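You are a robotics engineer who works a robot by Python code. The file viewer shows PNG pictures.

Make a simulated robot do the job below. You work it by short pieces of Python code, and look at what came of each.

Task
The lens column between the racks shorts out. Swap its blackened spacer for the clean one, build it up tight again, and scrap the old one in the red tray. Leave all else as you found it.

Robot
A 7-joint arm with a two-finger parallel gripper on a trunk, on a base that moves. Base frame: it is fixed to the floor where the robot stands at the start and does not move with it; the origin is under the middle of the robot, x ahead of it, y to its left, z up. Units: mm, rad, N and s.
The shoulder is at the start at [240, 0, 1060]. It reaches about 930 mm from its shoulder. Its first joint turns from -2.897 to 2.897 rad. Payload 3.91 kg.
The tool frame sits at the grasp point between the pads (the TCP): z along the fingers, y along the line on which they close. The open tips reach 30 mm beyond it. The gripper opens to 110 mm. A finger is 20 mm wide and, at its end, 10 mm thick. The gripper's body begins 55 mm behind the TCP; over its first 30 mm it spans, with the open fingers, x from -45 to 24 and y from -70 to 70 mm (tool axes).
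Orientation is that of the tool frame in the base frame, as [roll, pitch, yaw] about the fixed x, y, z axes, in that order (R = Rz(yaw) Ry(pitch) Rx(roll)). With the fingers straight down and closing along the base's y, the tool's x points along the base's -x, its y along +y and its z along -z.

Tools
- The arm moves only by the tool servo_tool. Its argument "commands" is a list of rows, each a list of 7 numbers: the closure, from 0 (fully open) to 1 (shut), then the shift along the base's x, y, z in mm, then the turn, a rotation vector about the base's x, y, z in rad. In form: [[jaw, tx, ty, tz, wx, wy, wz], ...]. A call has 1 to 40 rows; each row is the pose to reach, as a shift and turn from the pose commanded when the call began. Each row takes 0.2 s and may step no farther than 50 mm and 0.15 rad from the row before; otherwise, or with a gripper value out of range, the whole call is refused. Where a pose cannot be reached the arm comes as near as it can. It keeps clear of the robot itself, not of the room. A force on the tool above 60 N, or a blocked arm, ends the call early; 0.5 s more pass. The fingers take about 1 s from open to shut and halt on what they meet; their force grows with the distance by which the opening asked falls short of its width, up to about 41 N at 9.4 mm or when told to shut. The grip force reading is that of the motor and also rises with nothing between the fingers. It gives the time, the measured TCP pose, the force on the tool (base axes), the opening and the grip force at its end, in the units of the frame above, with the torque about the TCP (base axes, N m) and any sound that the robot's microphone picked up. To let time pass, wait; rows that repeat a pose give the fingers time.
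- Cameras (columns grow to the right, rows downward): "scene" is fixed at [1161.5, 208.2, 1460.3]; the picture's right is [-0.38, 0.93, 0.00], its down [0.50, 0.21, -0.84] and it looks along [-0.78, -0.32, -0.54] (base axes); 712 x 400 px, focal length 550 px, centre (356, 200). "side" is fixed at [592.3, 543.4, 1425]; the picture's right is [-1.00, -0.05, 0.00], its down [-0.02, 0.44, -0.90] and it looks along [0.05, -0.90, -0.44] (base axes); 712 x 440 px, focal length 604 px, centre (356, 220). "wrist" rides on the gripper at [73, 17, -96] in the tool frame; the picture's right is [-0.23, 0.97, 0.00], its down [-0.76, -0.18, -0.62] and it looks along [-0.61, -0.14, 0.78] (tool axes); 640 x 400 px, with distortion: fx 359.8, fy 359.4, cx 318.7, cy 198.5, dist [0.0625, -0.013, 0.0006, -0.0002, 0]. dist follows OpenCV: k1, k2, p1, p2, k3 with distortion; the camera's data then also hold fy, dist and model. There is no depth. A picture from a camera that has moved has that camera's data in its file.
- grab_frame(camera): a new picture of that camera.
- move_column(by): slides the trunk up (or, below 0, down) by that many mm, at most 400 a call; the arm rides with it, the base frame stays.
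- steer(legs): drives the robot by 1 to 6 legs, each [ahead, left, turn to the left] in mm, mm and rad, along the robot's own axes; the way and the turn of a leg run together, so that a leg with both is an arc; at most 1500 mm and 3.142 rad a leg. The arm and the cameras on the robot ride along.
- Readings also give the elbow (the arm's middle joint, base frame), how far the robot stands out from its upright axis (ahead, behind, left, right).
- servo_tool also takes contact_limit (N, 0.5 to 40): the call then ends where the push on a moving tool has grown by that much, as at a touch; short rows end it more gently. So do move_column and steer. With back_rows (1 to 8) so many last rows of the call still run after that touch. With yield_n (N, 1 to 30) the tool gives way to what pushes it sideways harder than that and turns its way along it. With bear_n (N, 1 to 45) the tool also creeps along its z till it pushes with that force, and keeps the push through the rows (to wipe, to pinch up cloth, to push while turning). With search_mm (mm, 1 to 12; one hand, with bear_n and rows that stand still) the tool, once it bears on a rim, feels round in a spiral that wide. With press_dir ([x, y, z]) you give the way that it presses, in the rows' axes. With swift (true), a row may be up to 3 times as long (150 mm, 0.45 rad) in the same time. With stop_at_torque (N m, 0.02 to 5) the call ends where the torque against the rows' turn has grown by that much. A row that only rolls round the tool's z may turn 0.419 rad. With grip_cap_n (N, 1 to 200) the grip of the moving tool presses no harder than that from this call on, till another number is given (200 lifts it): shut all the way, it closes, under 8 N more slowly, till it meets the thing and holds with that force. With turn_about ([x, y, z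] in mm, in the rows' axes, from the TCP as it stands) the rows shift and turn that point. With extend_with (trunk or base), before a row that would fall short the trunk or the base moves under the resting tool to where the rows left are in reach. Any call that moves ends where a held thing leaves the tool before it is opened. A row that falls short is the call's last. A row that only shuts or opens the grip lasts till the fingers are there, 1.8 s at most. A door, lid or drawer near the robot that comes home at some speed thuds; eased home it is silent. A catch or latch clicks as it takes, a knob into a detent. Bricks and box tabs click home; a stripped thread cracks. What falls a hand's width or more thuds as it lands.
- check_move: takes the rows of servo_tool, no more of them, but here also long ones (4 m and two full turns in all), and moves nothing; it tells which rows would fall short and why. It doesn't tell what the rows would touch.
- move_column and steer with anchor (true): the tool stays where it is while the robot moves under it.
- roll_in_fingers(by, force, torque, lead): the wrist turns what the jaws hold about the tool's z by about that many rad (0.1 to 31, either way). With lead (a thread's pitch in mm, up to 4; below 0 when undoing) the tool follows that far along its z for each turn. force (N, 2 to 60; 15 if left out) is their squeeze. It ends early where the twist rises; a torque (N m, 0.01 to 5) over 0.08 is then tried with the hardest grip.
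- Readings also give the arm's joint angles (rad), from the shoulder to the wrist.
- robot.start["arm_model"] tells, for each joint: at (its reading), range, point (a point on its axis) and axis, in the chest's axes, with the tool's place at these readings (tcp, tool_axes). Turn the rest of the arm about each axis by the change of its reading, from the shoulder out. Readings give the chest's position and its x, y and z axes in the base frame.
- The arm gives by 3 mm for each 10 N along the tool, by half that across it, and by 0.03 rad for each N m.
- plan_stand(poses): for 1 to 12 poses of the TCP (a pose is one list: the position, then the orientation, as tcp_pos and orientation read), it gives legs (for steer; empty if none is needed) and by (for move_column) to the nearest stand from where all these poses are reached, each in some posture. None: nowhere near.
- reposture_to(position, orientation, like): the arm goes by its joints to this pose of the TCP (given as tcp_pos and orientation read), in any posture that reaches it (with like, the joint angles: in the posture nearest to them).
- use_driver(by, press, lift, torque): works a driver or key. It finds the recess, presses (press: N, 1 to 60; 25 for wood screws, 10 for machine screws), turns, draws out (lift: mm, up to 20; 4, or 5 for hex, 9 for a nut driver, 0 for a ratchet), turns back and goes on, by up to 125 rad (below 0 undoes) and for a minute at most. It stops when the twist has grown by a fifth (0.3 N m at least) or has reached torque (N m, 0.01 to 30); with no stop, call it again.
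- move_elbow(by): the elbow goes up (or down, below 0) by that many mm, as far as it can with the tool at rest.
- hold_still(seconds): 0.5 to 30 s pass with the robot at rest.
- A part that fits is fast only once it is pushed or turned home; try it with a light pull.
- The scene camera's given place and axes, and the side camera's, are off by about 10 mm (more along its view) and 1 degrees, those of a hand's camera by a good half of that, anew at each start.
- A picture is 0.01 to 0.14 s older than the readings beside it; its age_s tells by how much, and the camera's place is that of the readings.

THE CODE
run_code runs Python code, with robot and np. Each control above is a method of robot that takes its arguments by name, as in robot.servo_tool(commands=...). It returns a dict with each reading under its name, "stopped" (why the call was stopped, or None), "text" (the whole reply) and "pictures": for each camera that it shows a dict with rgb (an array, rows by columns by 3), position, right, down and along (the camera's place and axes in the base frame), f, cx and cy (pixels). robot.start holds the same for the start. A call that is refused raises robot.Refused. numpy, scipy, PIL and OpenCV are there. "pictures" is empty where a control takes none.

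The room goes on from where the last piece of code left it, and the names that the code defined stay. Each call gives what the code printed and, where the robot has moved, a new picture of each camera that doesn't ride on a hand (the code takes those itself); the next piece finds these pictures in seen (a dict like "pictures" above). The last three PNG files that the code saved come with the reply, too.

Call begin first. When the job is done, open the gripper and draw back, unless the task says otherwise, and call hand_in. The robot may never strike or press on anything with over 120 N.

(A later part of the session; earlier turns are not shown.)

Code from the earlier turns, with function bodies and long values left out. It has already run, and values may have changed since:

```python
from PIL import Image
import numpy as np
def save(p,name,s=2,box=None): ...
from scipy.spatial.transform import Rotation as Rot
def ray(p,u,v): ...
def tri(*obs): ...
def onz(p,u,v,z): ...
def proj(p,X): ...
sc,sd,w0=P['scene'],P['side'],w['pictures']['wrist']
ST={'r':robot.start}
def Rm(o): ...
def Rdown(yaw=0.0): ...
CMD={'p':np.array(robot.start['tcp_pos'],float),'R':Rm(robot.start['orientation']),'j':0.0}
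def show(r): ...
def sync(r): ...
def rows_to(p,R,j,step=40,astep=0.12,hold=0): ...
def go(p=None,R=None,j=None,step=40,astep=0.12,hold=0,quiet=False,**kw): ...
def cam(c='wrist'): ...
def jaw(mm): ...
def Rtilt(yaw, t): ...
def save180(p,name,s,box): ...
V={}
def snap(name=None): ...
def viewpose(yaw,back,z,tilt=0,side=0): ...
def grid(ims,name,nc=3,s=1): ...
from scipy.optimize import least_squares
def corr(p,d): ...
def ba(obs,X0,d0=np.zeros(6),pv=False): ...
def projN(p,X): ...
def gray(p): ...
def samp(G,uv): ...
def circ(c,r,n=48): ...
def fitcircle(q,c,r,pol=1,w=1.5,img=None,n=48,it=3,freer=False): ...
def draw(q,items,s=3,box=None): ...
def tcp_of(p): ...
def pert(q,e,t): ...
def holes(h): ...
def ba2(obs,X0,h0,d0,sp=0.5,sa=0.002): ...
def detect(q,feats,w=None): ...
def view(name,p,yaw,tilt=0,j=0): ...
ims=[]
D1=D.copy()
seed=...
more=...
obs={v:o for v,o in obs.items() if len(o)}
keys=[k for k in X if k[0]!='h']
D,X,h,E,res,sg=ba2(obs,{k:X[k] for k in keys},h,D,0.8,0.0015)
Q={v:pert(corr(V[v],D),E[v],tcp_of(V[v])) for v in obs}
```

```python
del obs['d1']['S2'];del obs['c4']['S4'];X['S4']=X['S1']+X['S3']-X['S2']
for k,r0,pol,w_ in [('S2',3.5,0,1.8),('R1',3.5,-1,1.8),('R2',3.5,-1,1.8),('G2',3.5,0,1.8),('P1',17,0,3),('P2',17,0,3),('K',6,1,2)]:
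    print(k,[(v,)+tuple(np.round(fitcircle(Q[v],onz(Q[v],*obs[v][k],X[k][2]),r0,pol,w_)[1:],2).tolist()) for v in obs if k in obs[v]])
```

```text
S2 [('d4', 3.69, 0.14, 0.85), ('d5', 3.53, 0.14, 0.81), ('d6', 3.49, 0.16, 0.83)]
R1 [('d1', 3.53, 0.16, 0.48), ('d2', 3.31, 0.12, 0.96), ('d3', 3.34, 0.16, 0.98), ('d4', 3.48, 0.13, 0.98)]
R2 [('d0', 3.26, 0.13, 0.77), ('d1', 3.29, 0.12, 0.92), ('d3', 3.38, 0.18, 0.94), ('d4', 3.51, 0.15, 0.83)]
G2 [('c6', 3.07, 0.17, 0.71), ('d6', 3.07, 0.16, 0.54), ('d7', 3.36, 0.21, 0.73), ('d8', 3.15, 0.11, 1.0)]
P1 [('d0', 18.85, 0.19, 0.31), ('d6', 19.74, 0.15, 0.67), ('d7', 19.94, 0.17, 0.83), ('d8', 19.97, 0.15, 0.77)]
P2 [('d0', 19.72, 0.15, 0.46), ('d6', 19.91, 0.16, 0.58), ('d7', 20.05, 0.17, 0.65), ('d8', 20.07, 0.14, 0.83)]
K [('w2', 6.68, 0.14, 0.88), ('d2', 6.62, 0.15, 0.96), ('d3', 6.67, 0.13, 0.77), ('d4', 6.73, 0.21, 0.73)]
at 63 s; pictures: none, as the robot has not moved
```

```python
def mkFE():
    F={k:(c,4.15,1) for k,c in holes(h).items()};F['H']=(X['H'],4.05,0)
    for k in X:
        if k[0]=='S':F[k]=(X[k],3.5,0)
        if k[0]=='R':F[k]=(X[k],3.4,-1)
        if k[0]=='G':F[k]=(X[k],3.2,0)
        if k[0]=='P':F[k]=(X[k],20,0)
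    F['K']=(X['K'],6.68,1);return F
def detect(q,feats,w=1.8,shmin=0.7):
    o={}
    for k,(c,r0,pol) in feats.items():
        if (c-q['position'])@q['along']<20: continue
        uv=projN(q,circ(c,r0+1,8))
        if uv[:,0].min()<1 or uv[:,0].max()>638 or uv[:,1].min()<1 or (uv[:,1]>318-uv[:,0]*0.125).any(): continue
        cc,rr,rms,sh=fitcircle(q,c,r0,pol,w)
        if sh>(shmin if k[0]!='P' else 0.6) and abs(rr-r0)<0.4 and np.linalg.norm(cc-c)<w*1.5: o[k]=proj(q,cc)
    return o
def ba2(obs,X0,h0,d0,sp=0.8,sa=0.001):
    names=sorted(X0);vs=sorted(obs);n=len(names)
    def un(x): 
        X=dict(zip(names,x[11:11+3*n].reshape(-1,3)));X.update(holes(x[6:11]));return x[:6],X,x[11+3*n:].reshape(-1,6)
    def f(x):
        d,X,E=un(x);out=[]
        for i,v in enumerate(vs):
            q=pert(corr(V[v],d),E[i],tcp_of(V[v]));ks=list(obs[v])
            w=np.array([0.7 if k in 'ABC' else 0.2 for k in ks])[:,None]
            out.append(((projN(q,np.array([X[k] for k in ks]))-np.array([obs[v][k] for k in ks]))/w).ravel())
        out.append((E/np.r_[[sp]*3,[sa]*3]).ravel());out.append(d/np.r_[[6]*3,[0.012]*3])
        return np.concatenate(out)
    s=least_squares(f,np.r_[d0,h0,np.concatenate([X0[k] for k in names]),np.zeros(6*len(vs))],loss='cauchy',f_scale=3,x_scale='jac',max_nfev=30)
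    d,X,E=un(s.x);cov=np.linalg.pinv(s.jac.T@s.jac)
    return d,X,s.x[6:11],dict(zip(vs,E)),s.fun,np.sqrt(np.diag(cov))
for k in ['G1','G2','G3','G4']: X[k][2]=866.8
for it in range(2):
    FE=mkFE()
    for v in obs:
        o=detect(Q[v],FE,2.2 if it==0 else 1.5);o.update({k:u for k,u in obs[v].items() if k in 'ABC'});obs[v]=o
    obs={v:o for v,o in obs.items() if len(o)>1}
    D,X,h,E,res,sg=ba2(obs,{k:X[k] for k in keys},h,D)
    Q={v:pert(corr(V[v],D),E[v],tcp_of(V[v])) for v in obs}
    print(D.round(4),sg[:11].round(4),h.round(2),res.std(),len(res))
print({k:(X[k].round(1).tolist(),sum(k in o for o in obs.values())) for k in keys})
for v in obs: print(v,len(obs[v]),E[v][:3].round(2),(E[v][3:]*1000).round(1),{k:(proj(Q[v],X[k])-uv).round(1) for k,uv in obs[v].items() if np.linalg.norm(proj(Q[v],X[k])-uv)>0.8})
```

```text
0.0021 -0.0017  0.0037] [0.4634 0.7728 1.1255 0.0014 0.0014 0.0013 0.272  0.2932 1.1779 0.1335
 0.0017] [ 7.2179e+02 -1.5224e+02  9.1859e+02  6.5070e+01  2.6000e-01] 4.122064598779243 752
{'A': ([710.4, -124.5, 1025.5], 14), 'B': ([703.4, -176.2, 1025.6], 15), 'C': ([751.6, -156.3, 1025.5], 16), 'H': ([721.8, -152.2, 1021.7], 13), 'S1': ([639.7, -215.2, 868.4], 6), 'S2': ([659.3, -70.1, 869.4], 9), 'S3': ([803.0, -88.5, 870.9], 6), 'S4': ([785.1, -232.2, 868.6], 3), 'R1': ([619.1, 4.2, 866.6], 8), 'R2': ([824.6, -23.2, 867.1], 10), 'R3': ([649.0, 219.0, 866.8], 3), 'R4': ([851.1, 190.5, 870.8], 3), 'G1': ([566.5, -265.3, 866.8], 5), 'G2': ([803.3, -296.5, 866.8], 7), 'G3': ([536.1, -502.4, 866.8], 2), 'G4': ([771.1, -531.2, 866.8], 2), 'P1': ([621.9, -334.4, 870.0], 3), 'P2': ([727.6, -349.6, 867.7], 2), 'P3': ([606.1, -456.1, 867.3], 1), 'P4': ([711.6, -471.3, 861.6], 1), 'K': ([800.6, 13.9, 873.2], 8)}
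c0 18 [ 0.  0. -0.] [ 0. -0.  0.] {'h0': array([ 1.2, -0.4]), 'h1': array([ 1.3, -0.4]), 'h2': array([ 1.2, -0.6]), 'h3': array([ 1. , -0.6]), 'h4': array([ 0.9, -0.6]), 'h5': array([ 0.9, -0.4]), 'h6': array([ 0.8, -0.5]), 'h7': array([ 0.7, -0.5]), 'h8': array([ 0.8, -0.5]), 'h14': array([ 0.9, -0.2]), 'h15': array([ 1.1, -0.5]), 'H': array([ 0.8, -0.2]), 'G1': array([ 0.4, -1.2]), 'G2': array([ 1.5, -0.9]), 'S2': array([ 0.7, -0.8]), 'A': array([ 0.9, -0.5]), 'C': array([2. , 0.9])}
c1 18 [ 0.  0. -0.] [ 0. -0. -0.] {'h0': array([-1.5, -0.3]), 'h1': array([-1.4, -0.4]), 'h2': array([-1.4, -0.5]), 'h3': array([-1.3, -0.4]), 'h4': array([-1.3, -0.5]), 'h5': array([-1.2, -0.5]), 'h6': array([-1.1, -0.5]), 'h12': array([-1.4, -0.5]), 'h13': array([-1.3, -0.3]), 'h14': array([-1.5, -0.2]), 'h15': array([-1.6, -0.5]), 'H': array([-1.8, -0.8]), 'G4': array([ 0.6, -1.2]), 'R1': array([ 0.3, -1.2]), 'S2': array([-0.9, -0.1]), 'A': array([-2.1, -1.8]), 'B': array([-2.2, -0.6]), 'C': array([-0.9, -0.1])}
c2 19 [-0.  0.  0.] [ 0.  0. -0.] {'h0': array([-1.9,  0.5]), 'h1': array([-1.7,  0.5]), 'h2': array([-1.6,  0.5]), 'h3': array([-1.5,  0.5]), 'h4': array([-1.3,  0.4]), 'h10': array([-1.8,  0.3]), 'h11': array([-2. ,  0.4]), 'h12': array([-2. ,  0.5]), 'h13': array([-2.1,  0.4]), 'h14': array([-2.1,  0.7]), 'h15': array([-2. ,  0.5]), 'H': array([-2.1,  0.2]), 'R1': array([-0.3, -1.1]), 'R2': array([-1.4, -2. ]), 'R3': array([-0.9, -1.1]), 'K': array([-1.5, -1.5]), 'A': array([-3. ,  0.3]), 'B': array([-1.8,  0.2]), 'C': array([-2.5,  0.1])}
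c3 14 [-0. -0.  0.] [-0.  0.  0.] {'h0': array([1.5, 0.3]), 'h1': array([1.4, 0.2]), 'h2': array([1.3, 0.2]), 'h3': array([1.3, 0.3]), 'h4': array([1.1, 0.5]), 'h5': array([1. , 0.4]), 'h12': array([1.5, 0.6]), 'h13': array([1.5, 0.5]), 'h15': array([1.5, 0.4]), 'H': array([1.6, 1. ]), 'S4': array([ 0.1, -1.6]), 'A': array([1.8, 0.8]), 'B': array([1.7, 1.1]), 'C': array([0.9, 0.4])}
c4 19 [-0. -0.  0.] [-0.  0.  0.] {'h0': array([-0.7,  0.6]), 'h1': array([-0.7,  0.5]), 'h2': array([-0.7,  0.5]), 'h3': array([-0.7,  0.6]), 'h4': array([-0.8,  0.5]), 'h5': array([-0.7,  0.4]), 'h6': array([-0.8,  0.5]), 'h14': array([-0.8,  0.6]), 'h15': array([-0.6,  0.5]), 'H': array([-1.2,  0.9]), 'G2': array([ 1.1, -0.7]), 'S3': array([-1.6, -1. ]), 'S4': array([-0.3, -2. ]), 'A': array([-1.2,  1. ]), 'B': array([-1.2,  0.8]), 'C': array([-1.3,  0.4])}
c5 19 [ 0. -0.  0.] [-0. -0.  0.] {'h0': array([1. , 0.6]), 'h1': array([1.1, 0.7]), 'h2': array([1.1, 0.6]), 'h3': array([1.1, 0.6]), 'h4': array([1.1, 0.7]), 'h5': array([1.1, 0.6]), 'h6': array([1. , 0.5]), 'h7': array([1.1, 0.4]), 'h8': array([0.9, 0.5]), 'h9': array([0.8, 0.6]), 'h10': array([0.9, 0.5]), 'H': array([1.4, 0.7]), 'G1': array([ 0.8, -0.3]), 'R2': array([0.9, 2. ]), 'S1': array([0.8, 0.6]), 'S3': array([ 1.8, -0.6]), 'A': array([1.3, 0.2]), 'B': array([1.2, 0. ]), 'C': array([1.6, 0.9])}
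c6 18 [-0.  0. -0.] [0. 0. 0.] {'h4': array([ 0.8, -0.3]), 'h5': array([ 0.8, -0.3]), 'P1': array([ 1.3, -1.1]), 'S1': array([-0.5, -0.9]), 'S2': array([ 0.9, -0.4]), 'A': array([0.7, 0.5]), 'B': array([0.4, 1.1])}
c7 16 [-0.  0. -0.] [ 0.  0. -0.] {'h2': array([ 0.9, -1.4]), 'h3': array([ 1. , -1.5]), 'h4': array([ 1. , -1.6]), 'h5': array([ 1.1, -1.4]), 'h6': array([ 1. , -1.4]), 'h7': array([ 1.3, -1.4]), 'h8': array([ 1.2, -1.3]), 'h9': array([ 1.1, -1.2]), 'h10': array([ 1.2, -1.2]), 'h11': array([ 1.2, -1. ]), 'H': array([ 1.7, -1.8]), 'S1': array([ 0.5, -0.9]), 'S2': array([ 0.4, -1.3]), 'A': array([ 1.4, -1.5]), 'B': array([ 0.8, -0.7]), 'C': array([ 2. , -2.2])}
c8 5 [-0. -0.  0.] [-0.  0.  0.] {'G1': array([-0.2,  1.9]), 'G2': array([-0., -1.]), 'A': array([-0.2,  5.2]), 'B': array([1.2, 3.4]), 'C': array([0.7, 3.6])}
w0 3 [ 0. -0.  0.] [-0. -0. -0.] {'R3': array([-0.9,  0.7]), 'R4': array([-0.8,  0.7])}
w1 9 [-0. -0. -0.] [-0.  0. -0.] {'h5': array([-0.2, -1.2]), 'h6': array([-0.4, -1.4]), 'h7': array([-0.3, -1.2]), 'h8': array([-0.4, -1.3]), 'R1': array([-0.5, -1.5]), 'R2': array([ 0.1, -0.8]), 'S2': array([-0.3, -1.4])}
w2 6 [0. 0. 0.] [ 0. -0.  0.] {'h3': array([2.8, 1.4]), 'h4': array([3.2, 1.9]), 'h5': array([3.7, 2.5]), 'h15': array([3.1, 0.4]), 'R2': array([0.9, 1.1]), 'K': array([1.4, 0.8])}
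w3 13 [-0.  0. -0.] [0. 0. 0.] {'h2': array([ 0.7, -0.9]), 'h3': array([ 0.7, -1. ]), 'h4': array([ 0.7, -0.8]), 'h9': array([ 0.5, -0.9]), 'h10': array([ 0.4, -0.8]), 'h11': array([ 0.6, -1. ]), 'h12': array([ 0.6, -0.9]), 'H': array([ 0.5, -0.7]), 'G2': array([ 1.7, -0.3]), 'A': array([-0.1, -0.8]), 'B': array([ 0.2, -0.9]), 'C': array([ 0.1, -0.8])}
w4 12 [ 0. -0.  0.] [-0. -0. -0.] {'h11': array([-0.6,  1.2]), 'h12': array([-0.8,  1.4]), 'h13': array([-0.5,  1.1]), 'h14': array([-0.6,  1.2]), 'H': array([-2. ,  2.5]), 'G2': array([0. , 1.7]), 'G4': array([0.7, 0.4]), 'P2': array([-1.6,  1.1]), 'P4': array([ 0.3, -0.8]), 'S4': array([1.5, 0.7]), 'B': array([-2.6,  3.1]), 'C': array([-2.2,  2.2])}
w5 4 [-0.  0. -0.] [ 0.  0. -0.] {'h2': array([ 2.1, -0.5]), 'h3': array([ 2.2, -0.5]), 'h4': array([ 2.2, -0.8]), 'R4': array([ 1.4, -0.4])}
w6 7 [-0.  0. -0.] [ 0.  0. -0.] {'h0': array([-0. , -1.5]), 'h1': array([-0. , -1.5]), 'h2': array([-0.1, -1.5]), 'h3': array([-0.1, -1.6]), 'h4': array([-0.3, -1.5]), 'A': array([-0.3, -1.7]), 'C': array([-0.4, -2.5])}
d0 18 [-0.  0. -0.] [ 0.  0. -0.] {'h0': array([-1.1, -0.9]), 'h2': array([-1.3, -0.8]), 'h3': array([-1.1, -0.8]), 'h4': array([-1.1, -1.1]), 'h5': array([-1.2, -0.9]), 'h6': array([-1.2, -1.1]), 'h7': array([-1.1, -0.9]), 'h8': array([-1.2, -1. ]), 'h9': array([-1. , -0.9]), 'H': array([-1.3, -1.1]), 'R2': array([-1. , -0.1]), 'S1': array([-1. , -0.8]), 'S2': array([-1.4, -1. ]), 'S3': array([-0.7, -1.5]), 'K': array([-0.9, -0.8]), 'A': array([-2.1, -1.7]), 'B': array([-0.8, -1.3]), 'C': array([-1.8,  0.4])}
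d1 11 [ 0. -0.  0.] [-0. -0.  0.] {'h1': array([0.8, 0.7]), 'h2': array([0.8, 0.5]), 'h3': array([0.8, 0.6]), 'h4': array([0.7, 0.6]), 'h15': array([0.8, 0.3]), 'H': array([0.7, 0.6]), 'A': array([1., 1.]), 'C': array([1.2, 0.8])}
d2 10 [ 0.  0. -0.] [ 0. -0.  0.] {'R1': array([ 1.6, -0.9]), 'R2': array([ 1.7, -0.5]), 'K': array([ 1.1, -1. ])}
d3 3 [ 0. -0.  0.] [-0. -0.  0.] {'R1': array([1.8, 1.5]), 'R2': array([1. , 1.5]), 'K': array([0.2, 1.4])}
d4 7 [-0.  0. -0.] [0. 0. 0.] {'h4': array([ 1.2, -0.8]), 'h5': array([ 1.1, -0.8]), 'R1': array([ 0.8, -0.4]), 'R2': array([ 1. , -0.4]), 'S2': array([ 1.2, -0.8]), 'S3': array([ 1.1, -0.3]), 'K': array([ 1.1, -1.5])}
d5 16 [-0.  0. -0.] [ 0.  0. -0.] {}
d6 20 [-0. -0. -0.] [-0.  0. -0.] {'P1': array([-0.3, -1.3]), 'P3': array([-0.2, -1.7]), 'R2': array([-1.1,  0.2]), 'S1': array([-0.8, -0.8]), 'A': array([-0.4, -0.7]), 'B': array([-0.3, -1.1]), 'C': array([-0.5, -1. ])}
d7 8 [0. 0. 0.] [ 0. -0.  0.] {'h10': array([ 1. , -2.6]), 'h11': array([ 0.9, -2.3]), 'h12': array([ 1. , -2.1]), 'h13': array([ 1.1, -2. ]), 'G2': array([ 1.8, -1.1]), 'B': array([ 0.5, -3.1]), 'C': array([ 0.5, -3. ])}
d8 5 [-0. -0.  0.] [-0.  0.  0.] {'G1': array([-1.4,  0.7]), 'G3': array([0.3, 1. ])}
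at 63 s; pictures: none, as the robot has not moved
```

```python
def gn(f,x0,eps,it=8,c=2.5):
    x=np.array(x0,float)
    for k in range(it):
        r=f(x);J=np.stack([(f(x+np.eye(len(x))[i]*eps[i])-r)/eps[i] for i in range(len(x))],1)
        dx=np.zeros(len(x))
        for m in range(6):
            rr=r+J@dx;W=np.ones(len(r)) if (k==0 and m==0) else 1/np.sqrt(1+(rr/c)**2)
            A=J*W[:,None];Hh=A.T@A;dx=-np.linalg.solve(Hh+1e-9*np.eye(len(x)),A.T@(r*W))
        x=x+dx
        if np.abs(dx/eps).max()<0.5: break
    return x,f(x),np.sqrt(np.diag(np.linalg.inv(Hh+1e-9*np.eye(len(x)))))
e6=[1e-2]*3+[1e-5]*3
def ba2(obs,X0,h0,d0,sp=0.8,sa=0.001):
    names=sorted(X0);vs=sorted(obs);n=len(names);XX=np.concatenate([X0[k] for k in names])
    def un(x): 
        X=dict(zip(names,x[11:11+3*n].reshape(-1,3)));X.update(holes(x[6:11]));return x[:6],X,x[11+3*n:].reshape(-1,6)
    def f(x):
        d,X,E=un(x);out=[]
        for i,v in enumerate(vs):
            q=pert(corr(V[v],d),E[i],tcp_of(V[v]));ks=list(obs[v])
            w=np.array([0.7 if k in 'ABC' else (0.15 if k[0] in 'hH' else 0.3) for k in ks])[:,None]
            out.append(((projN(q,np.array([X[k] for k in ks]))-np.array([obs[v][k] for k in ks]))/w).ravel())
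        out.append((E/np.r_[[sp]*3,[sa]*3]).ravel());out.append(d/np.r_[[6]*3,[0.012]*3]);out.append((x[11:11+3*n]-XX)/10)
        return np.concatenate(out)
    x,res,sg=gn(f,np.r_[d0,h0,XX,np.zeros(6*len(vs))],np.r_[e6,[1e-2]*4,1e-5,[1e-2]*3*n,e6*len(vs)],it=4)
    d,X,E=un(x);return d,X,x[6:11],dict(zip(vs,E)),res,sg
for it in range(3):
    D,X,h,E,res,sg=ba2(obs,{k:X[k] for k in keys},h,D)
    Q={v:pert(corr(V[v],D),E[v],tcp_of(V[v])) for v in obs}
    print(D.round(4),sg[:6].round(4),h.round(2),res.std(),len(res))
    if it<2:
      FE=mkFE()
      for v in obs:
        o=detect(Q[v],FE,2.2 if it==0 else 1.5);o.update({k:u for k,u in obs[v].items() if k in 'ABC'});obs[v]=o
print({k:(X[k].round(1).tolist(),sum(k in o for o in obs.values())) for k in keys})
for v in obs: print(v,len(obs[v]),E[v][:3].round(1),(E[v][3:]*1000).round(1),[k for k,uv in obs[v].items() if np.linalg.norm(proj(Q[v],X[k])-uv)>0.8])
```

```text
[ 8.7810e-01  3.8730e-01  1.7347e+00 -0.0000e+00 -1.4000e-03  4.7000e-03] [2.782e-01 6.045e-01 8.232e-01 5.000e-04 7.000e-04 9.000e-04] [ 7.2198e+02 -1.5243e+02  9.1824e+02  6.4990e+01  2.6000e-01] 0.6424217974660529 815
[ 9.8360e-01  3.6790e-01  1.9993e+00  2.0000e-04 -1.8000e-03  4.8000e-03] [2.743e-01 5.939e-01 8.110e-01 5.000e-04 7.000e-04 9.000e-04] [ 7.2196e+02 -1.5242e+02  9.1807e+02  6.4970e+01  2.6000e-01] 0.5465717446589672 887
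[ 9.6390e-01  3.5760e-01  1.9817e+00  1.0000e-04 -1.7000e-03  4.8000e-03] [2.747e-01 5.931e-01 8.088e-01 5.000e-04 7.000e-04 9.000e-04] [ 7.2197e+02 -1.5241e+02  9.1812e+02  6.4960e+01  2.6000e-01] 0.5557024049774515 875
{'A': ([710.6, -124.7, 1025.1], 14), 'B': ([703.6, -176.1, 1025.3], 15), 'C': ([751.6, -156.3, 1025.2], 16), 'H': ([721.9, -152.4, 1021.4], 14), 'S1': ([640.0, -214.3, 869.5], 6), 'S2': ([659.6, -70.2, 869.0], 10), 'S3': ([804.1, -90.0, 868.9], 12), 'S4': ([784.4, -234.4, 869.2], 5), 'R1': ([619.1, 4.6, 867.6], 9), 'R2': ([823.2, -23.0, 867.9], 12), 'R3': ([648.3, 219.2, 867.1], 2), 'R4': ([852.5, 191.1, 867.8], 3), 'G1': ([567.4, -265.1, 867.7], 6), 'G2': ([801.2, -296.7, 867.8], 8), 'G3': ([536.2, -498.4, 867.8], 2), 'G4': ([770.5, -531.5, 866.4], 2), 'P1': ([621.8, -332.6, 874.1], 3), 'P2': ([725.9, -347.0, 873.7], 5), 'P3': ([606.9, -456.1, 867.4], 1), 'P4': ([712.6, -471.6, 862.0], 1), 'K': ([799.8, 13.6, 874.5], 10)}
c0 18 [0.7 0.3 0.3] [ 0.6 -1.3 -0.4] ['C']
c1 17 [-0.   0.9 -0.5] [ 0.3  0.6 -0.5] ['A', 'C']
c2 21 [ 0.3  1.1 -0.4] [1.9 0.1 0.2] ['A']
c3 16 [ 0.5 -0.9  0.8] [-0.5 -0.4 -0.3] ['C']
c4 18 [-0.6 -0.2  0.3] [-0.8 -0.5 -0.3] ['C']
c5 19 [0.7 0.3 0.4] [-1.  -0.5  0. ] []
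c6 19 [-0.2  0.2  0.3] [0.2 0.2 0.8] ['B']
c7 20 [-0.6  0.9 -0.7] [-0.3 -0.3  1.6] ['B']
c8 16 [ 1.  -0.7  1.9] [-2.   0.6 -0.5] ['A']
w0 4 [ 0.5 -0.5 -0.1] [-0.4 -0.4  0.1] []
w1 11 [-0.8 -0.2  0.1] [-0.1  0.8  0.3] []
w2 6 [ 1.4 -0.1 -0.6] [0.5 0.3 0.9] []
w3 16 [-0.2  0.1 -0.5] [0.9 1.  0.2] []
w4 12 [ 0.8 -0.8 -0.2] [ 0.5  0.2 -0.6] []
w5 6 [0.  1.8 0.7] [0.1 0.2 0.4] []
w6 10 [ 0.1  0.4 -1.1] [ 1.8 -1.  -0.3] []
d0 17 [-1.2 -0.2 -0.6] [-0.1  0.4 -0.5] ['A', 'C']
d1 12 [ 0.7 -0.7  0.8] [-0.1 -0.4  0. ] []
d2 10 [ 0.2 -0.1 -0.2] [-0.2 -0.7 -0.6] []
d3 3 [-0.2 -2.3  0.4] [-0.2  0.1  0.2] []
d4 7 [-0.4  0.2  0.1] [ 0.2 -0.2  0.4] []
d5 16 [-0.3 -0.2  0.3] [-0.5 -0.3  0.5] []
d6 19 [-0.2 -0.2 -0.3] [-0.3 -0.  -1. ] []
d7 12 [-0.7  1.8 -0.2] [-0.1 -0.3  0. ] ['C']
d8 3 [-1.6 -0.6 -0.4] [-0.   0.2 -0.3] []
at 63 s; pictures: none, as the robot has not moved
```

```python
def Mof(p):
    M=np.stack([p['right'],p['down'],p['along']],1);U,_,Vt=np.linalg.svd(M);return U@Vt
vs=[v for v in V if 'tcp' in V[v]]
TCPc=np.mean([Mof(V[v]).T@(V[v]['tcp']-V[v]['position']) for v in vs],0)
RCT=Rot.from_matrix([Mof(V[v]).T@Rm(V[v]['ori']).as_matrix() for v in vs]).mean()  # tool axes in given-camera frame
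print(TCPc,-RCT.inv().apply(TCPc),RCT.as_matrix().round(4),len(vs))
RD=Rot.from_rotvec(D[3:]);TC=RD.inv().apply(TCPc-D[:3]);RC=RD.inv()*RCT  # in true camera frame
def tool_of(q):
    M=Mof(q);return q['position']+M@TC,Rot.from_matrix(M)*RC
def cam_at(p,R,like):
    M=(R*RC.inv()).as_matrix();q=dict(like);q['right'],q['down'],q['along']=M.T;q['position']=np.array(p,float)-M@TC;return q
FE=mkFE()
for k in('P3','P4','G3','G4'):FE.pop(k)
def loc(p,feats=None,verbose=True,skip=()):
    F={k:v for k,v in (FE if feats is None else feats).items() if k not in skip}
    q0=corr(p,D);t=tool_of(q0)[0];q=q0;o={}
    for w_ in(2.6,1.6,1.2):
        o=detect(q,F,w_)
        if not o: break
        ks=list(o);Xs=np.array([F[k][0] for k in ks]);uv=np.array([o[k] for k in ks]);ww=np.array([0.15 if k[0] in 'hH' else 0.3 for k in ks])[:,None]
        e,res,sg=gn(lambda e:np.r_[((projN(pert(q0,e,t),Xs)-uv)/ww).ravel(),e/np.r_[[0.8]*3,[0.001]*3]],np.zeros(6),np.array(e6),it=3)
        q=pert(q0,e,t)
    q['T'],q['R']=tool_of(q);q['n']=len(o)
    if verbose: print('loc',q['T'].round(2),'cmd diff',(q['T']-CMD['p']).round(2),'rot diff',((q['R']*CMD['R'].inv()).as_rotvec()*1000).round(1),len(o),('sg',sg[:3].round(2),'rms %.2f'%res.std()) if o else '')
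    return q
CC=np.array([721.97,-152.41]);ROD={k:CC+30*np.array([np.cos(a),np.sin(a)]) for k,a in zip('CAB',np.radians([-7.65,112.35,232.35]))};print(ROD)
q6=Q['w6'];q7=loc(V['w7'])
# disc edge: search z and radius
def edge_score(q,Pn,N):
    I=q['rgb'].astype(float);a=projN(q,Pn+0.4*N);b=projN(q,Pn-0.4*N)
    return np.mean(np.sqrt(sum((samp(I[...,c],a)-samp(I[...,c],b))**2 for c in range(3))))
for v in ['c4','c7','c3']:
    print(v,fitcircle(Q[v],[*CC,1011],38,0,3))
it=[]
for z in np.arange(920,1030,10): it.append((np.array([[*(CC+38*np.array([np.cos(a),np.sin(a)])),z] for a in np.radians([80,81,82])]),(255,0,0)))
im=draw(q6,it,8,(220,70,380,250));Image.fromarray(im[::-1,::-1]).save('a.png')
```

```text
[  0.89289598  -0.98690431 121.01395817] [ 72.88228804  16.12799714 -95.25864324] [[-2.280e-01  9.737e-01 -2.000e-04]
 [-7.615e-01 -1.784e-01 -6.232e-01]
 [-6.068e-01 -1.419e-01  7.821e-01]] 24
{'C': array([ 751.70299242, -156.40364016]), 'A': array([ 710.56209762, -124.66365316]), 'B': array([ 703.64490996, -176.16270669])}
loc [758.76 -20.95 947.07] cmd diff [  58.76  239.05 -142.93] rot diff [-615.5    1.8   -1.7] 4 ('sg', array([0.12, 0.25, 0.13]), 'rms 0.79')
c4 (array([ 721.92191333, -152.34125391, 1011.        ]), np.float64(38.894489750731005), 0.07825077051646949, np.float64(0.875))
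c7 (array([ 721.89929177, -152.36707772, 1011.        ]), np.float64(38.89370579441222), 0.1090263885260809, np.float64(0.7708333333333334))
c3 (array([ 722.1859629 , -152.09126244, 1011.        ]), np.float64(39.094957505852996), 0.16544262011198305, np.float64(0.5416666666666666))
at 63 s; pictures: a.png
```

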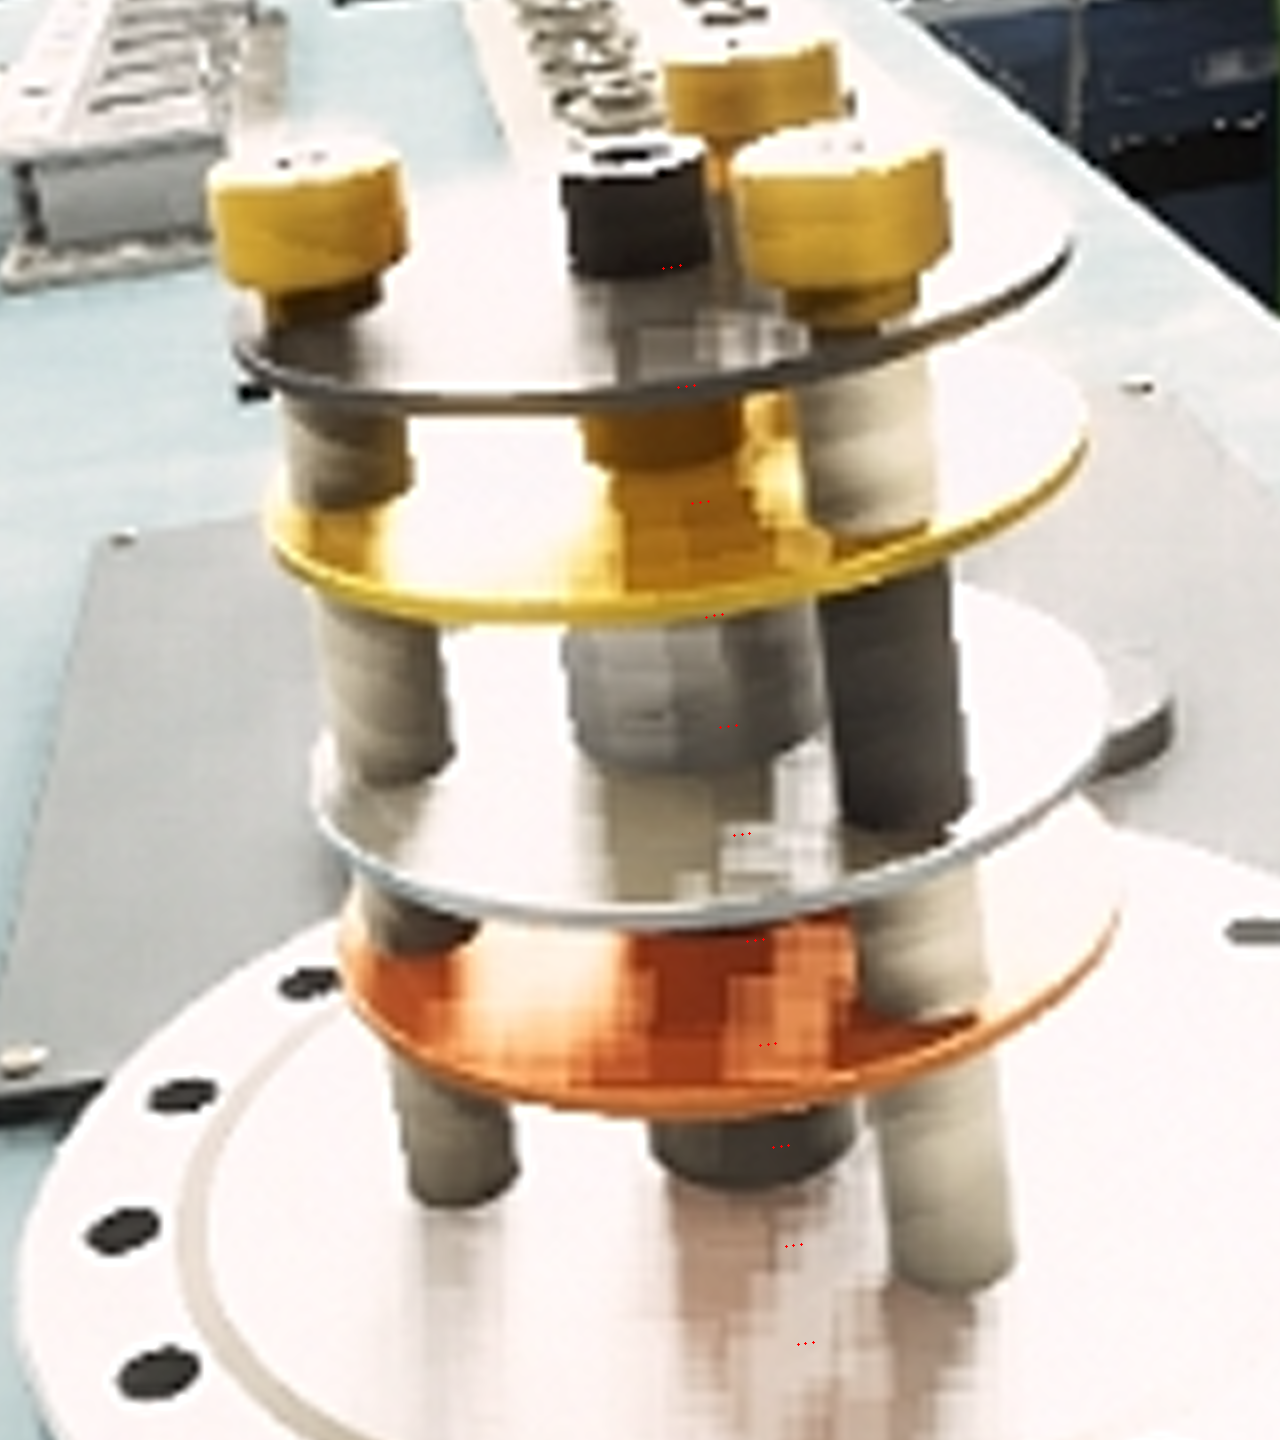

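```python
print(onz(q7,343.8,103.8,868.0), onz(q7,334.5,108,868),onz(q7,352.5,106,868))
SP=np.array([766.3,-103.5])
o,d=ray(q7,343.8,103.8);f=onz(q7,343.8,103.8,868.0);dd=d[:2]/np.linalg.norm(d[:2]);SP=f[:2]+5.5*dd;print(SP,np.linalg.norm(SP-CC))
def crop_at(q,Xc,half,items,s=8,flip=True):
    u,v=proj(q,Xc);u=int(np.clip(u,half,640-half));v=int(np.clip(v,half,400-half))
    im=draw(q,items,s,(u-half,v-half,u+half,v+half));return im[::-1,::-1] if flip else im
it=[(circ([*SP,868],5.5,20),(255,0,0)),(circ([*SP,893],5.5,20),(0,0,255)),(circ([*CC,898],76,300),(0,255,0))]
grid([crop_at(q,[*SP,880],35,it) for q in [q7,Q['w6'],Q['d2'],Q['w5'],Q['c3'],Q['d1']]],'a.png')
```

```text
[ 769.1 -102.2  868. ] [ 763.1 -104.5  868. ] [ 774.  -106.9  868. ]
[ 768.91206081 -107.69678805] 64.82922486200452
at 63 s; pictures: a.png
```

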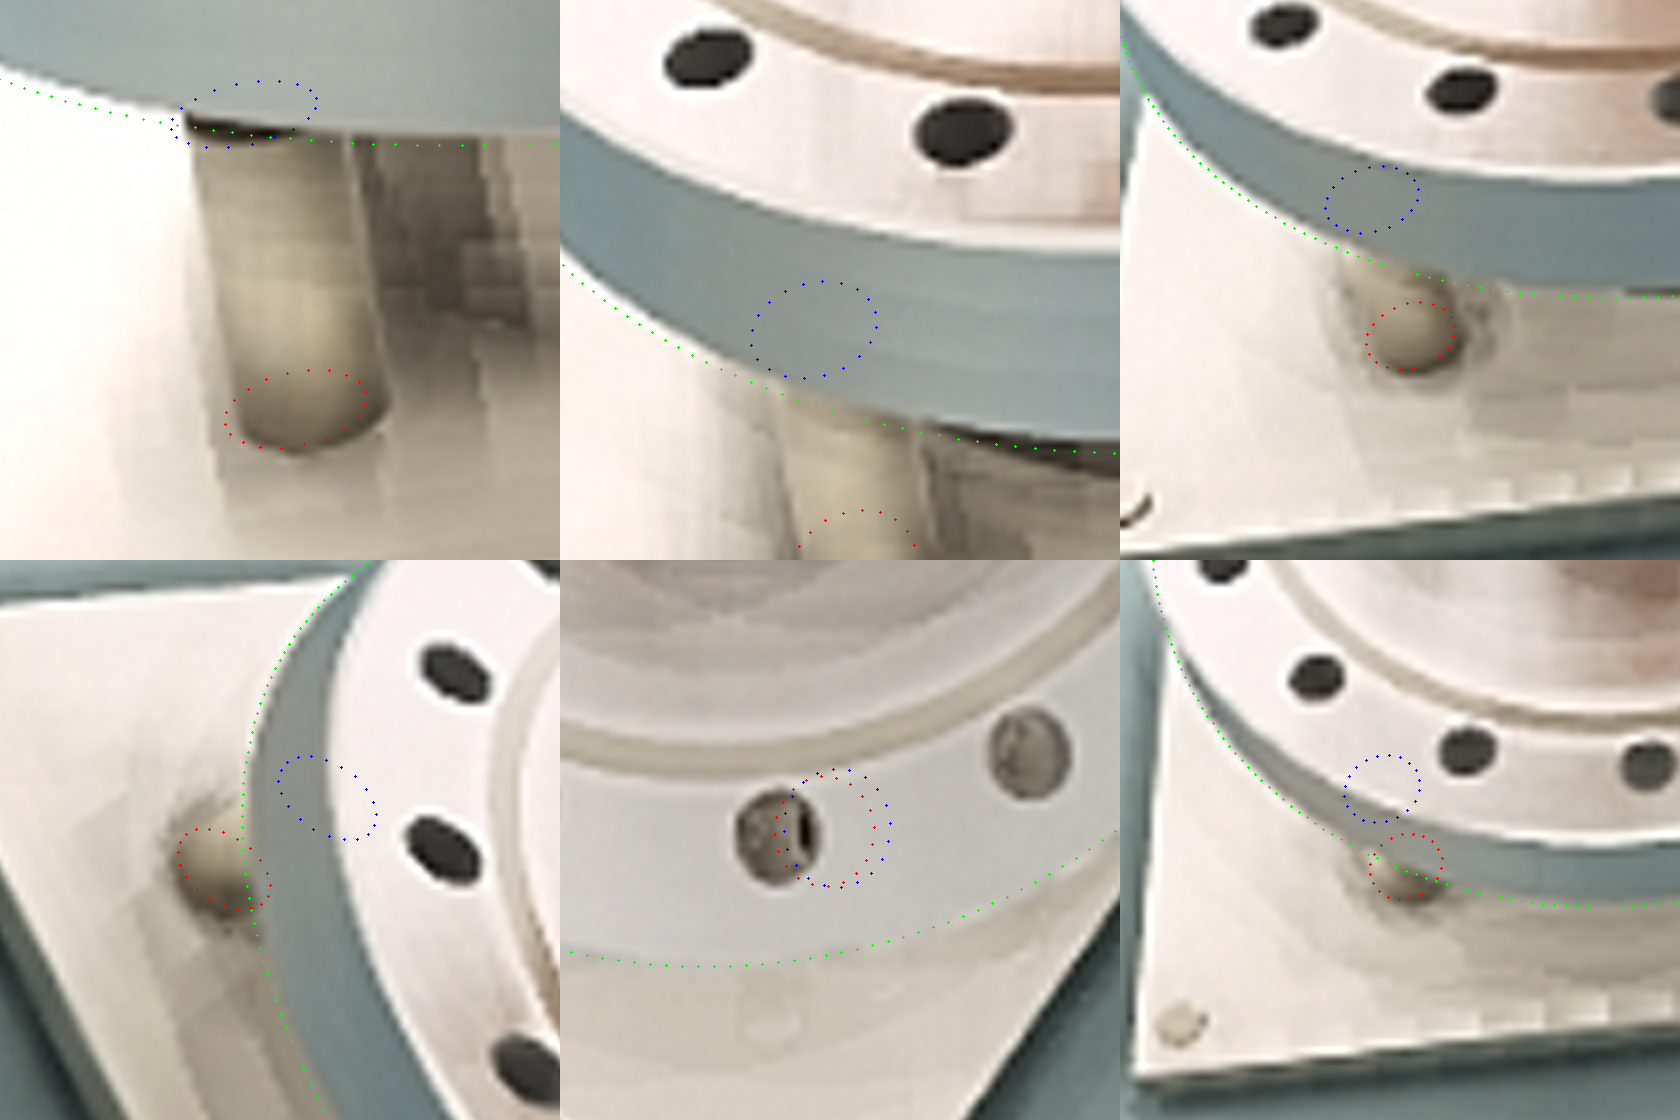

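```python
qT=cam_at([0,0,0],Rot.identity(),V['c0']);print(qT['position'])
def onplane(q,u,v,ax,val):
    o,d=ray(q,u,v);return (o+d*(val-o[ax])/d[ax]).round(1)
for uv in [(932,187),(927,278),(1076,511),(1180,497)]: print('R',onplane(qT,uv[0]/2-.25,uv[1]/2-.25,1,55))
for uv in [(348,315),(392,386),(288,629),(127,651)]: print('L',onplane(qT,uv[0]/2-.25,uv[1]/2-.25,1,-55))
for uv in [(953,179),(985,179),(1052,244),(1098,245),(1200,318),(1279,395)]: print('R top',onplane(qT,uv[0]/2-.25,uv[1]/2-.25,0,10))
for uv in [(330,316),(308,321),(240,412),(219,419),(150,518),(63,632)]: print('L top',onplane(qT,uv[0]/2-.25,uv[1]/2-.25,0,10))
for uv in [(224,147),(250,128),(280,119),(315,119)]:
    p=onz(q7,*uv,868);print(p,np.linalg.norm(p[:2]-CC))
print('plate corners',onz(q7,124.5,111,868),onz(q7,418,68,868),' bottom',onz(q7,124.5,100,860),onz(q7,416,57.5,860))
print('finished hub',tri((Q['w5'],222,289.5),(sd,49.5,331)))
box=lambda x,y,z:np.array([[a,b,c] for a in x for b in y for c in z],float)
it=[(box([-10,10],[55,65,-55,-65],np.arange(-40,31,5)),(255,0,0))]
qq=dict(qT);qq['rgb']=V['d7']['rgb'];Image.fromarray(draw(qq,it,2)).save('a.png')
```

```text
[ 71.18776601  16.72145423 -93.93180833]
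R [10.2 55.  28.2]
R [-9.2 55.  29.9]
R [ -9.8  55.  -29.6]
R [  9.3  55.  -44.8]
L [ 11.2 -55.   26. ]
L [ -7.3 -55.   26.9]
L [ -8.1 -55.  -30.7]
L [ 13.3 -55.  -47.1]
R top [10.  59.  29.7]
R top [10.  63.3 27. ]
R top [10.  63.6  2.5]
R top [10.  68.4 -0.1]
R top [ 10.   70.2 -19.9]
R top [ 10.   69.4 -34.3]
L top [ 10.  -60.7  29.6]
L top [ 10.  -65.3  29.4]
L top [ 10.  -66.8   1.4]
L top [ 10.  -70.2   0.5]
L top [ 10.  -69.8 -21.6]
L top [ 10.  -70.5 -39.9]
[ 682.2 -123.3  868. ] 49.28534264870235
[ 708.  -105.9  868. ] 48.56275321684305
[ 728.7 -103.1  868. ] 49.76714779852268
[ 749.2 -112.4  868. ] 48.39703503315054
plate corners [655.1 -61.7 868. ] [811.6 -83.9 868. ]  bottom [653.8 -63.4 860. ] [812.3 -86.  860. ]
finished hub (array([ 955.2,   23.1, 1030.8]), [1.5, 1.5])
at 63 s; pictures: a.png
```

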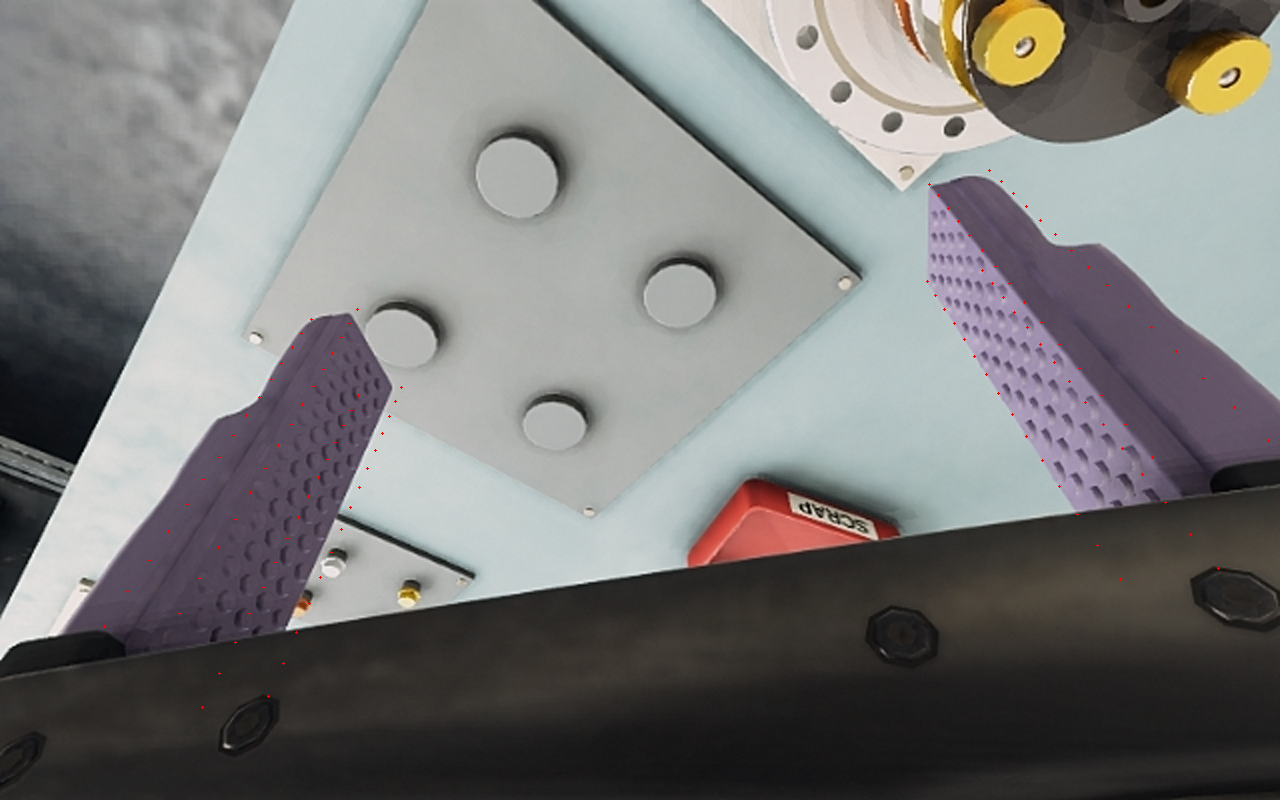

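```python
ims=[]
for mm in (0,14,30):
    r=go(j=jaw(mm),hold=5);p=snap('f%d'%mm)
    qq=dict(qT);qq['rgb']=p['rgb'];o=r['opening']/2
    ims.append(draw(qq,[(box([-10,10],[o,o+10,-o,-o-10],np.arange(-40,31,5)),(255,0,0))],5,(250,90,400,260)))
grid(ims,'a.png')
```

```text
t 65.7 p [698.8, -259.3, 1091.3] o [-3.139, 0.002, 1.571] F [-0.3, 0.3, -0.5] T [0.0, 0.01, -0.03] open 0.0 gf 30.2 stop None
t 67.5 p [698.8, -259.3, 1091.3] o [-3.139, 0.002, 1.571] F [0.5, 0.7, -0.3] T [0.0, -0.03, 0.02] open 13.9 gf 0.0 stop None
t 69.3 p [698.8, -259.3, 1091.3] o [-3.139, 0.002, 1.571] F [-0.3, 0.2, 0.2] T [0.01, 0.02, 0.0] open 30.0 gf 0.1 stop None
at 69 s; pictures: scene, side
```

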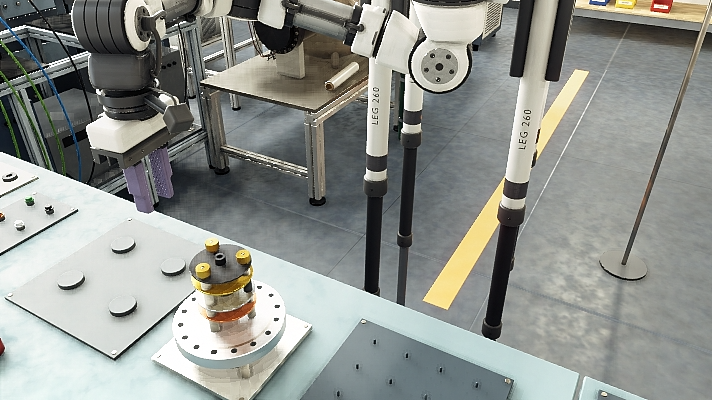

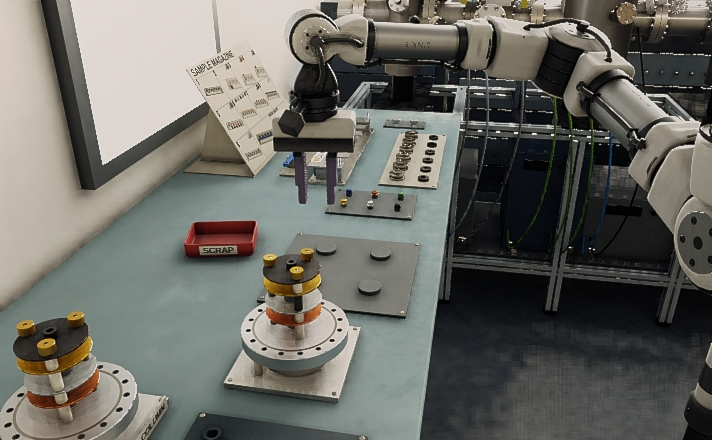

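```python
grid(ims,'a.png',3,0.8)
```

```text
at 69 s; pictures: a.png
```

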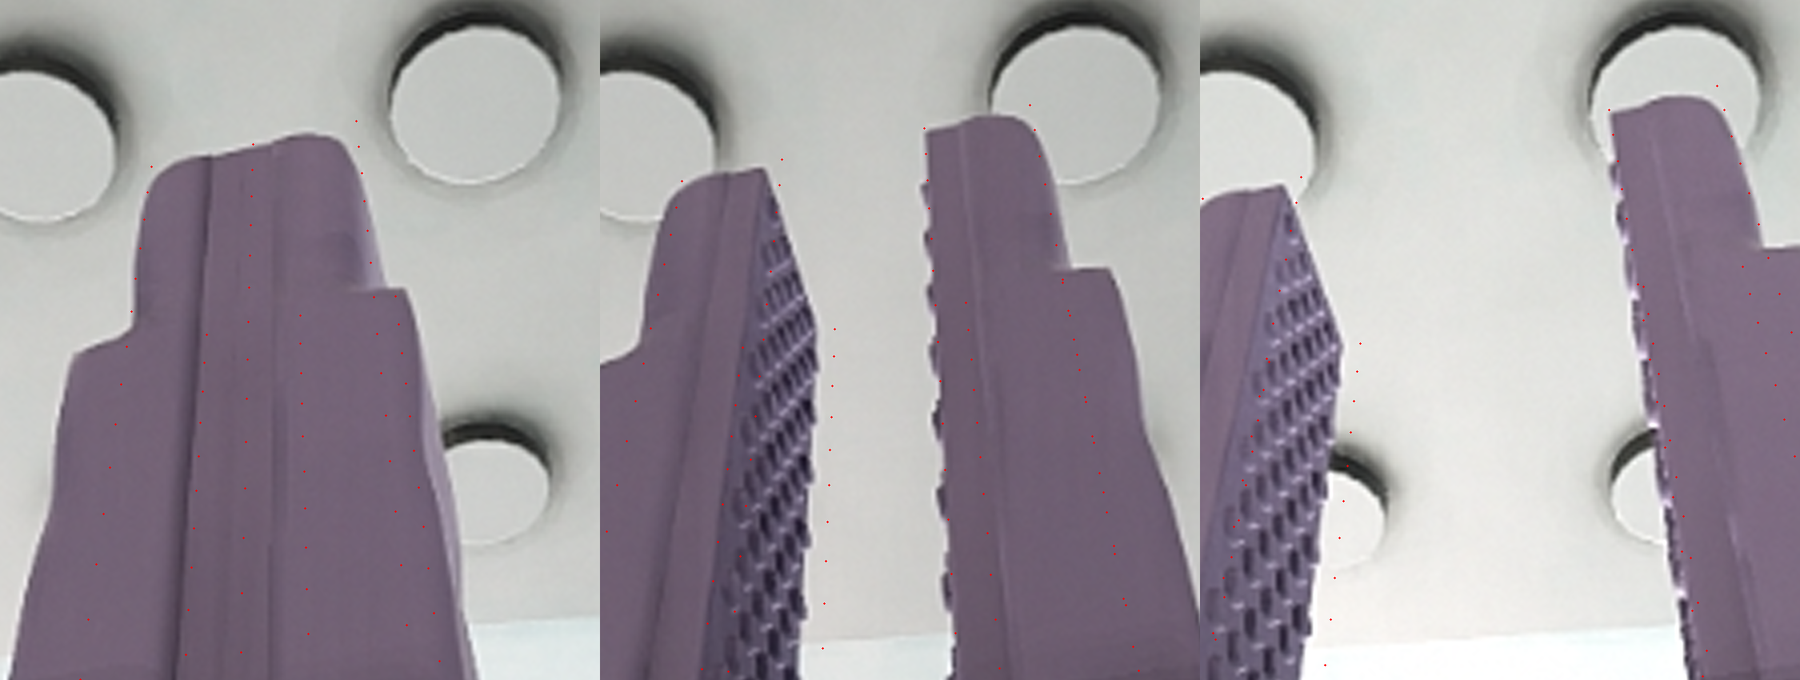

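```python
def grid(ims,name,nc=3,s=1):
    h,w=ims[0].shape[:2];nc=min(nc,len(ims));nr=(len(ims)+nc-1)//nc;G=np.zeros((nr*h,nc*w,3),np.uint8)
    for i,m in enumerate(ims):G[i//nc*h:i//nc*h+m.shape[0],i%nc*w:i%nc*w+m.shape[1]]=m
    im=Image.fromarray(G);s=min(s,1900/im.width,1500/im.height)
    if s!=1: im=im.resize((int(im.width*s),int(im.height*s)),Image.LANCZOS)
    im.save(name)
go([700,-259,1165],Rdown(-np.pi/2),0,quiet=True)
go([*CC,1165],Rdown(np.radians(20)),0,hold=3)
RV=[]
for i,y in enumerate(range(20,-281,-30)):
    r=go(R=Rdown(np.radians(y)),astep=0.3,hold=3,quiet=True);p=snap('r%d'%i);q=loc(p);RV.append(q);print('   ',y,r['joint angles'])
```

```text
t 74.6 p [722.1, -152.0, 1166.9] o [3.141, 0.007, -2.796] F [0.7, -0.5, -0.1] T [0.04, 0.0, 0.01] open 109.9 gf 0.0 stop None
loc [ 720.89 -151.88 1166.84] cmd diff [-1.08  0.53  1.84] rot diff [ 3.6 -4.5 -3.6] 8 ('sg', array([0.18, 0.17, 0.32]), 'rms 0.66')
    20 [1.141, 1.82, -1.234, 1.604, -1.295, 1.881, -2.939]
loc [ 721.51 -151.7  1167.08] cmd diff [-0.46  0.71  2.08] rot diff [ 0.1 -5.3 -3.8] 7 ('sg', array([0.17, 0.16, 0.31]), 'rms 0.51')
    -10 [1.155, 1.871, -1.283, 1.604, -1.251, 1.833, -2.428]
loc [ 721.93 -151.75 1166.82] cmd diff [-0.04  0.66  1.82] rot diff [-3.6 -3.  -2. ] 7 ('sg', array([0.17, 0.16, 0.28]), 'rms 0.46')
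    -40 [1.169, 1.916, -1.325, 1.606, -1.213, 1.789, -1.923]
loc [ 722.19 -152.67 1167.29] cmd diff [ 0.22 -0.26  2.29] rot diff [-4.7 -0.1 -0.3] 7 ('sg', array([0.16, 0.17, 0.34]), 'rms 0.51')
    -70 [1.18, 1.967, -1.37, 1.602, -1.168, 1.745, -1.421]
loc [ 721.91 -152.9  1167.3 ] cmd diff [-0.06 -0.49  2.3 ] rot diff [-6.1  2.7 -4.2] 6 ('sg', array([0.16, 0.17, 0.4 ]), 'rms 0.40')
    -100 [1.183, 1.99, -1.391, 1.602, -1.147, 1.726, -0.902]
loc [ 721.43 -154.31 1167.86] cmd diff [-0.54 -1.9   2.86] rot diff [-4.2 -0.6 -7.1] 6 ('sg', array([0.18, 0.17, 0.29]), 'rms 0.56')
    -130 [1.189, 2.002, -1.4, 1.6, -1.133, 1.714, -0.386]
loc [ 720.71 -154.88 1167.1 ] cmd diff [-1.26 -2.47  2.1 ] rot diff [-2.   0.2 -3.2] 6 ('sg', array([0.18, 0.16, 0.36]), 'rms 0.35')
    -160 [1.19, 2.009, -1.401, 1.599, -1.126, 1.712, 0.131]
loc [ 719.75 -154.01 1167.23] cmd diff [-2.22 -1.6   2.23] rot diff [-1.   1.3 -2.6] 4 ('sg', array([0.19, 0.17, 0.43]), 'rms 0.64')
    -190 [1.192, 2.019, -1.417, 1.602, -1.115, 1.698, 0.653]
loc [ 720.1  -153.47 1166.41] cmd diff [-1.87 -1.06  1.41] rot diff [ 0.8  1.1 -4. ] 7 ('sg', array([0.17, 0.17, 0.29]), 'rms 0.47')
    -220 [1.187, 1.997, -1.4, 1.604, -1.134, 1.716, 1.189]
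loc [ 719.65 -153.35 1165.88] cmd diff [-2.32 -0.94  0.88] rot diff [ 0.9 -0.8 -2.9] 9 ('sg', array([0.16, 0.17, 0.32]), 'rms 0.41')
    -250 [1.19, 2.004, -1.403, 1.6, -1.127, 1.71, 1.703]
loc [ 719.95 -152.5  1166.63] cmd diff [-2.02 -0.09  1.63] rot diff [ 2.4 -1.9 -3.6] 9 ('sg', array([0.16, 0.17, 0.33]), 'rms 0.54')
    -280 [1.192, 2.007, -1.405, 1.602, -1.122, 1.705, 2.229]
at 87 s; pictures: scene, side
```

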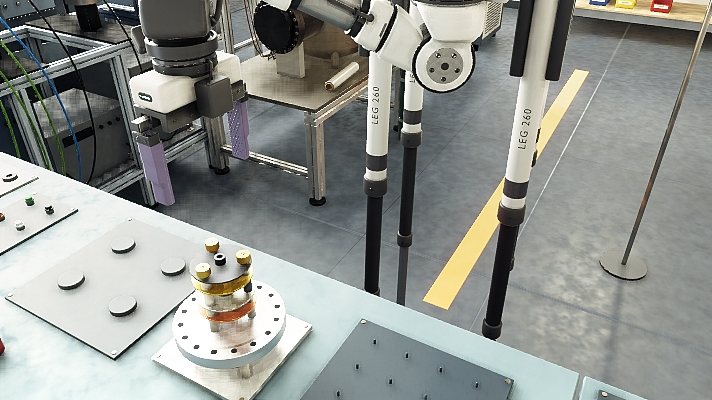

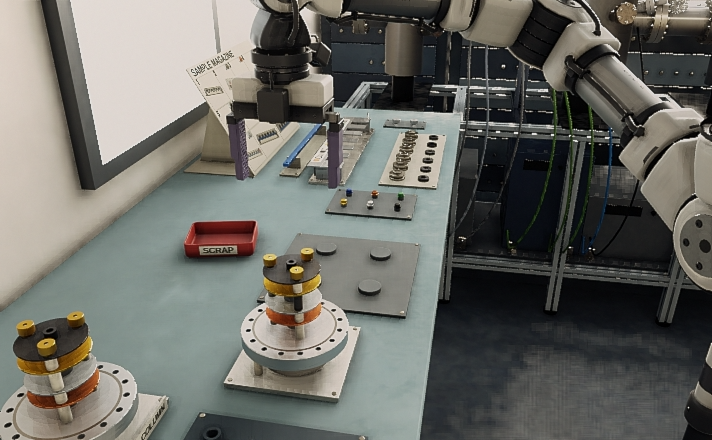

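```python
A_=[];b_=[];dr=[]
for q,y in zip(RV,range(20,-281,-30)):
    Rr=q['R'].as_matrix();A_.append(np.c_[np.eye(2),-Rr[:2,:2]]);b_.append(q['T'][:2]);dr.append((Rdown(np.radians(y)).inv()*q['R']).as_rotvec())
s=np.linalg.lstsq(np.vstack(A_),np.concatenate(b_),rcond=None)[0];print(s,(np.vstack(A_)@s-np.concatenate(b_)).round(2),np.mean(dr,0),np.std(dr,0))
TC=TC+RC.apply([s[2],s[3],0])
qT=cam_at([0,0,0],Rot.identity(),V['c0']);print(qT['position'])
CMD['R']=CMD['R']*Rot.from_rotvec(np.mean(dr,0));CMD['p']=np.array([s[0],s[1],np.mean([q['T'][2] for q in RV])])
ims=[]
for n in('f14','d7'):
    qq=dict(qT);qq['rgb']=V[n]['rgb'];o=V[n]['open']/2
    ims.append(draw(qq,[(box([-10,10],[o,o+10,-o,-o-10],np.arange(-40,31,5)),(255,0,0))],4,(130,70,530,260)))
grid(ims,'a.png',1)
```

```text
[ 7.20844449e+02 -1.52940647e+02  3.37691134e-01 -1.25357630e+00] [-0.16  0.24 -0.11 -0.07 -0.01 -0.45 -0.05 -0.16  0.11 -0.6   0.15  0.3
  0.24  0.64  0.54 -0.1  -0.33 -0.21 -0.1   0.3  -0.28  0.11] [-0.00024216 -0.0032634   0.00338854] [0.00158323 0.00198367 0.00157723]
[ 70.85007487  17.97503053 -93.93180833]
at 87 s; pictures: a.png
```

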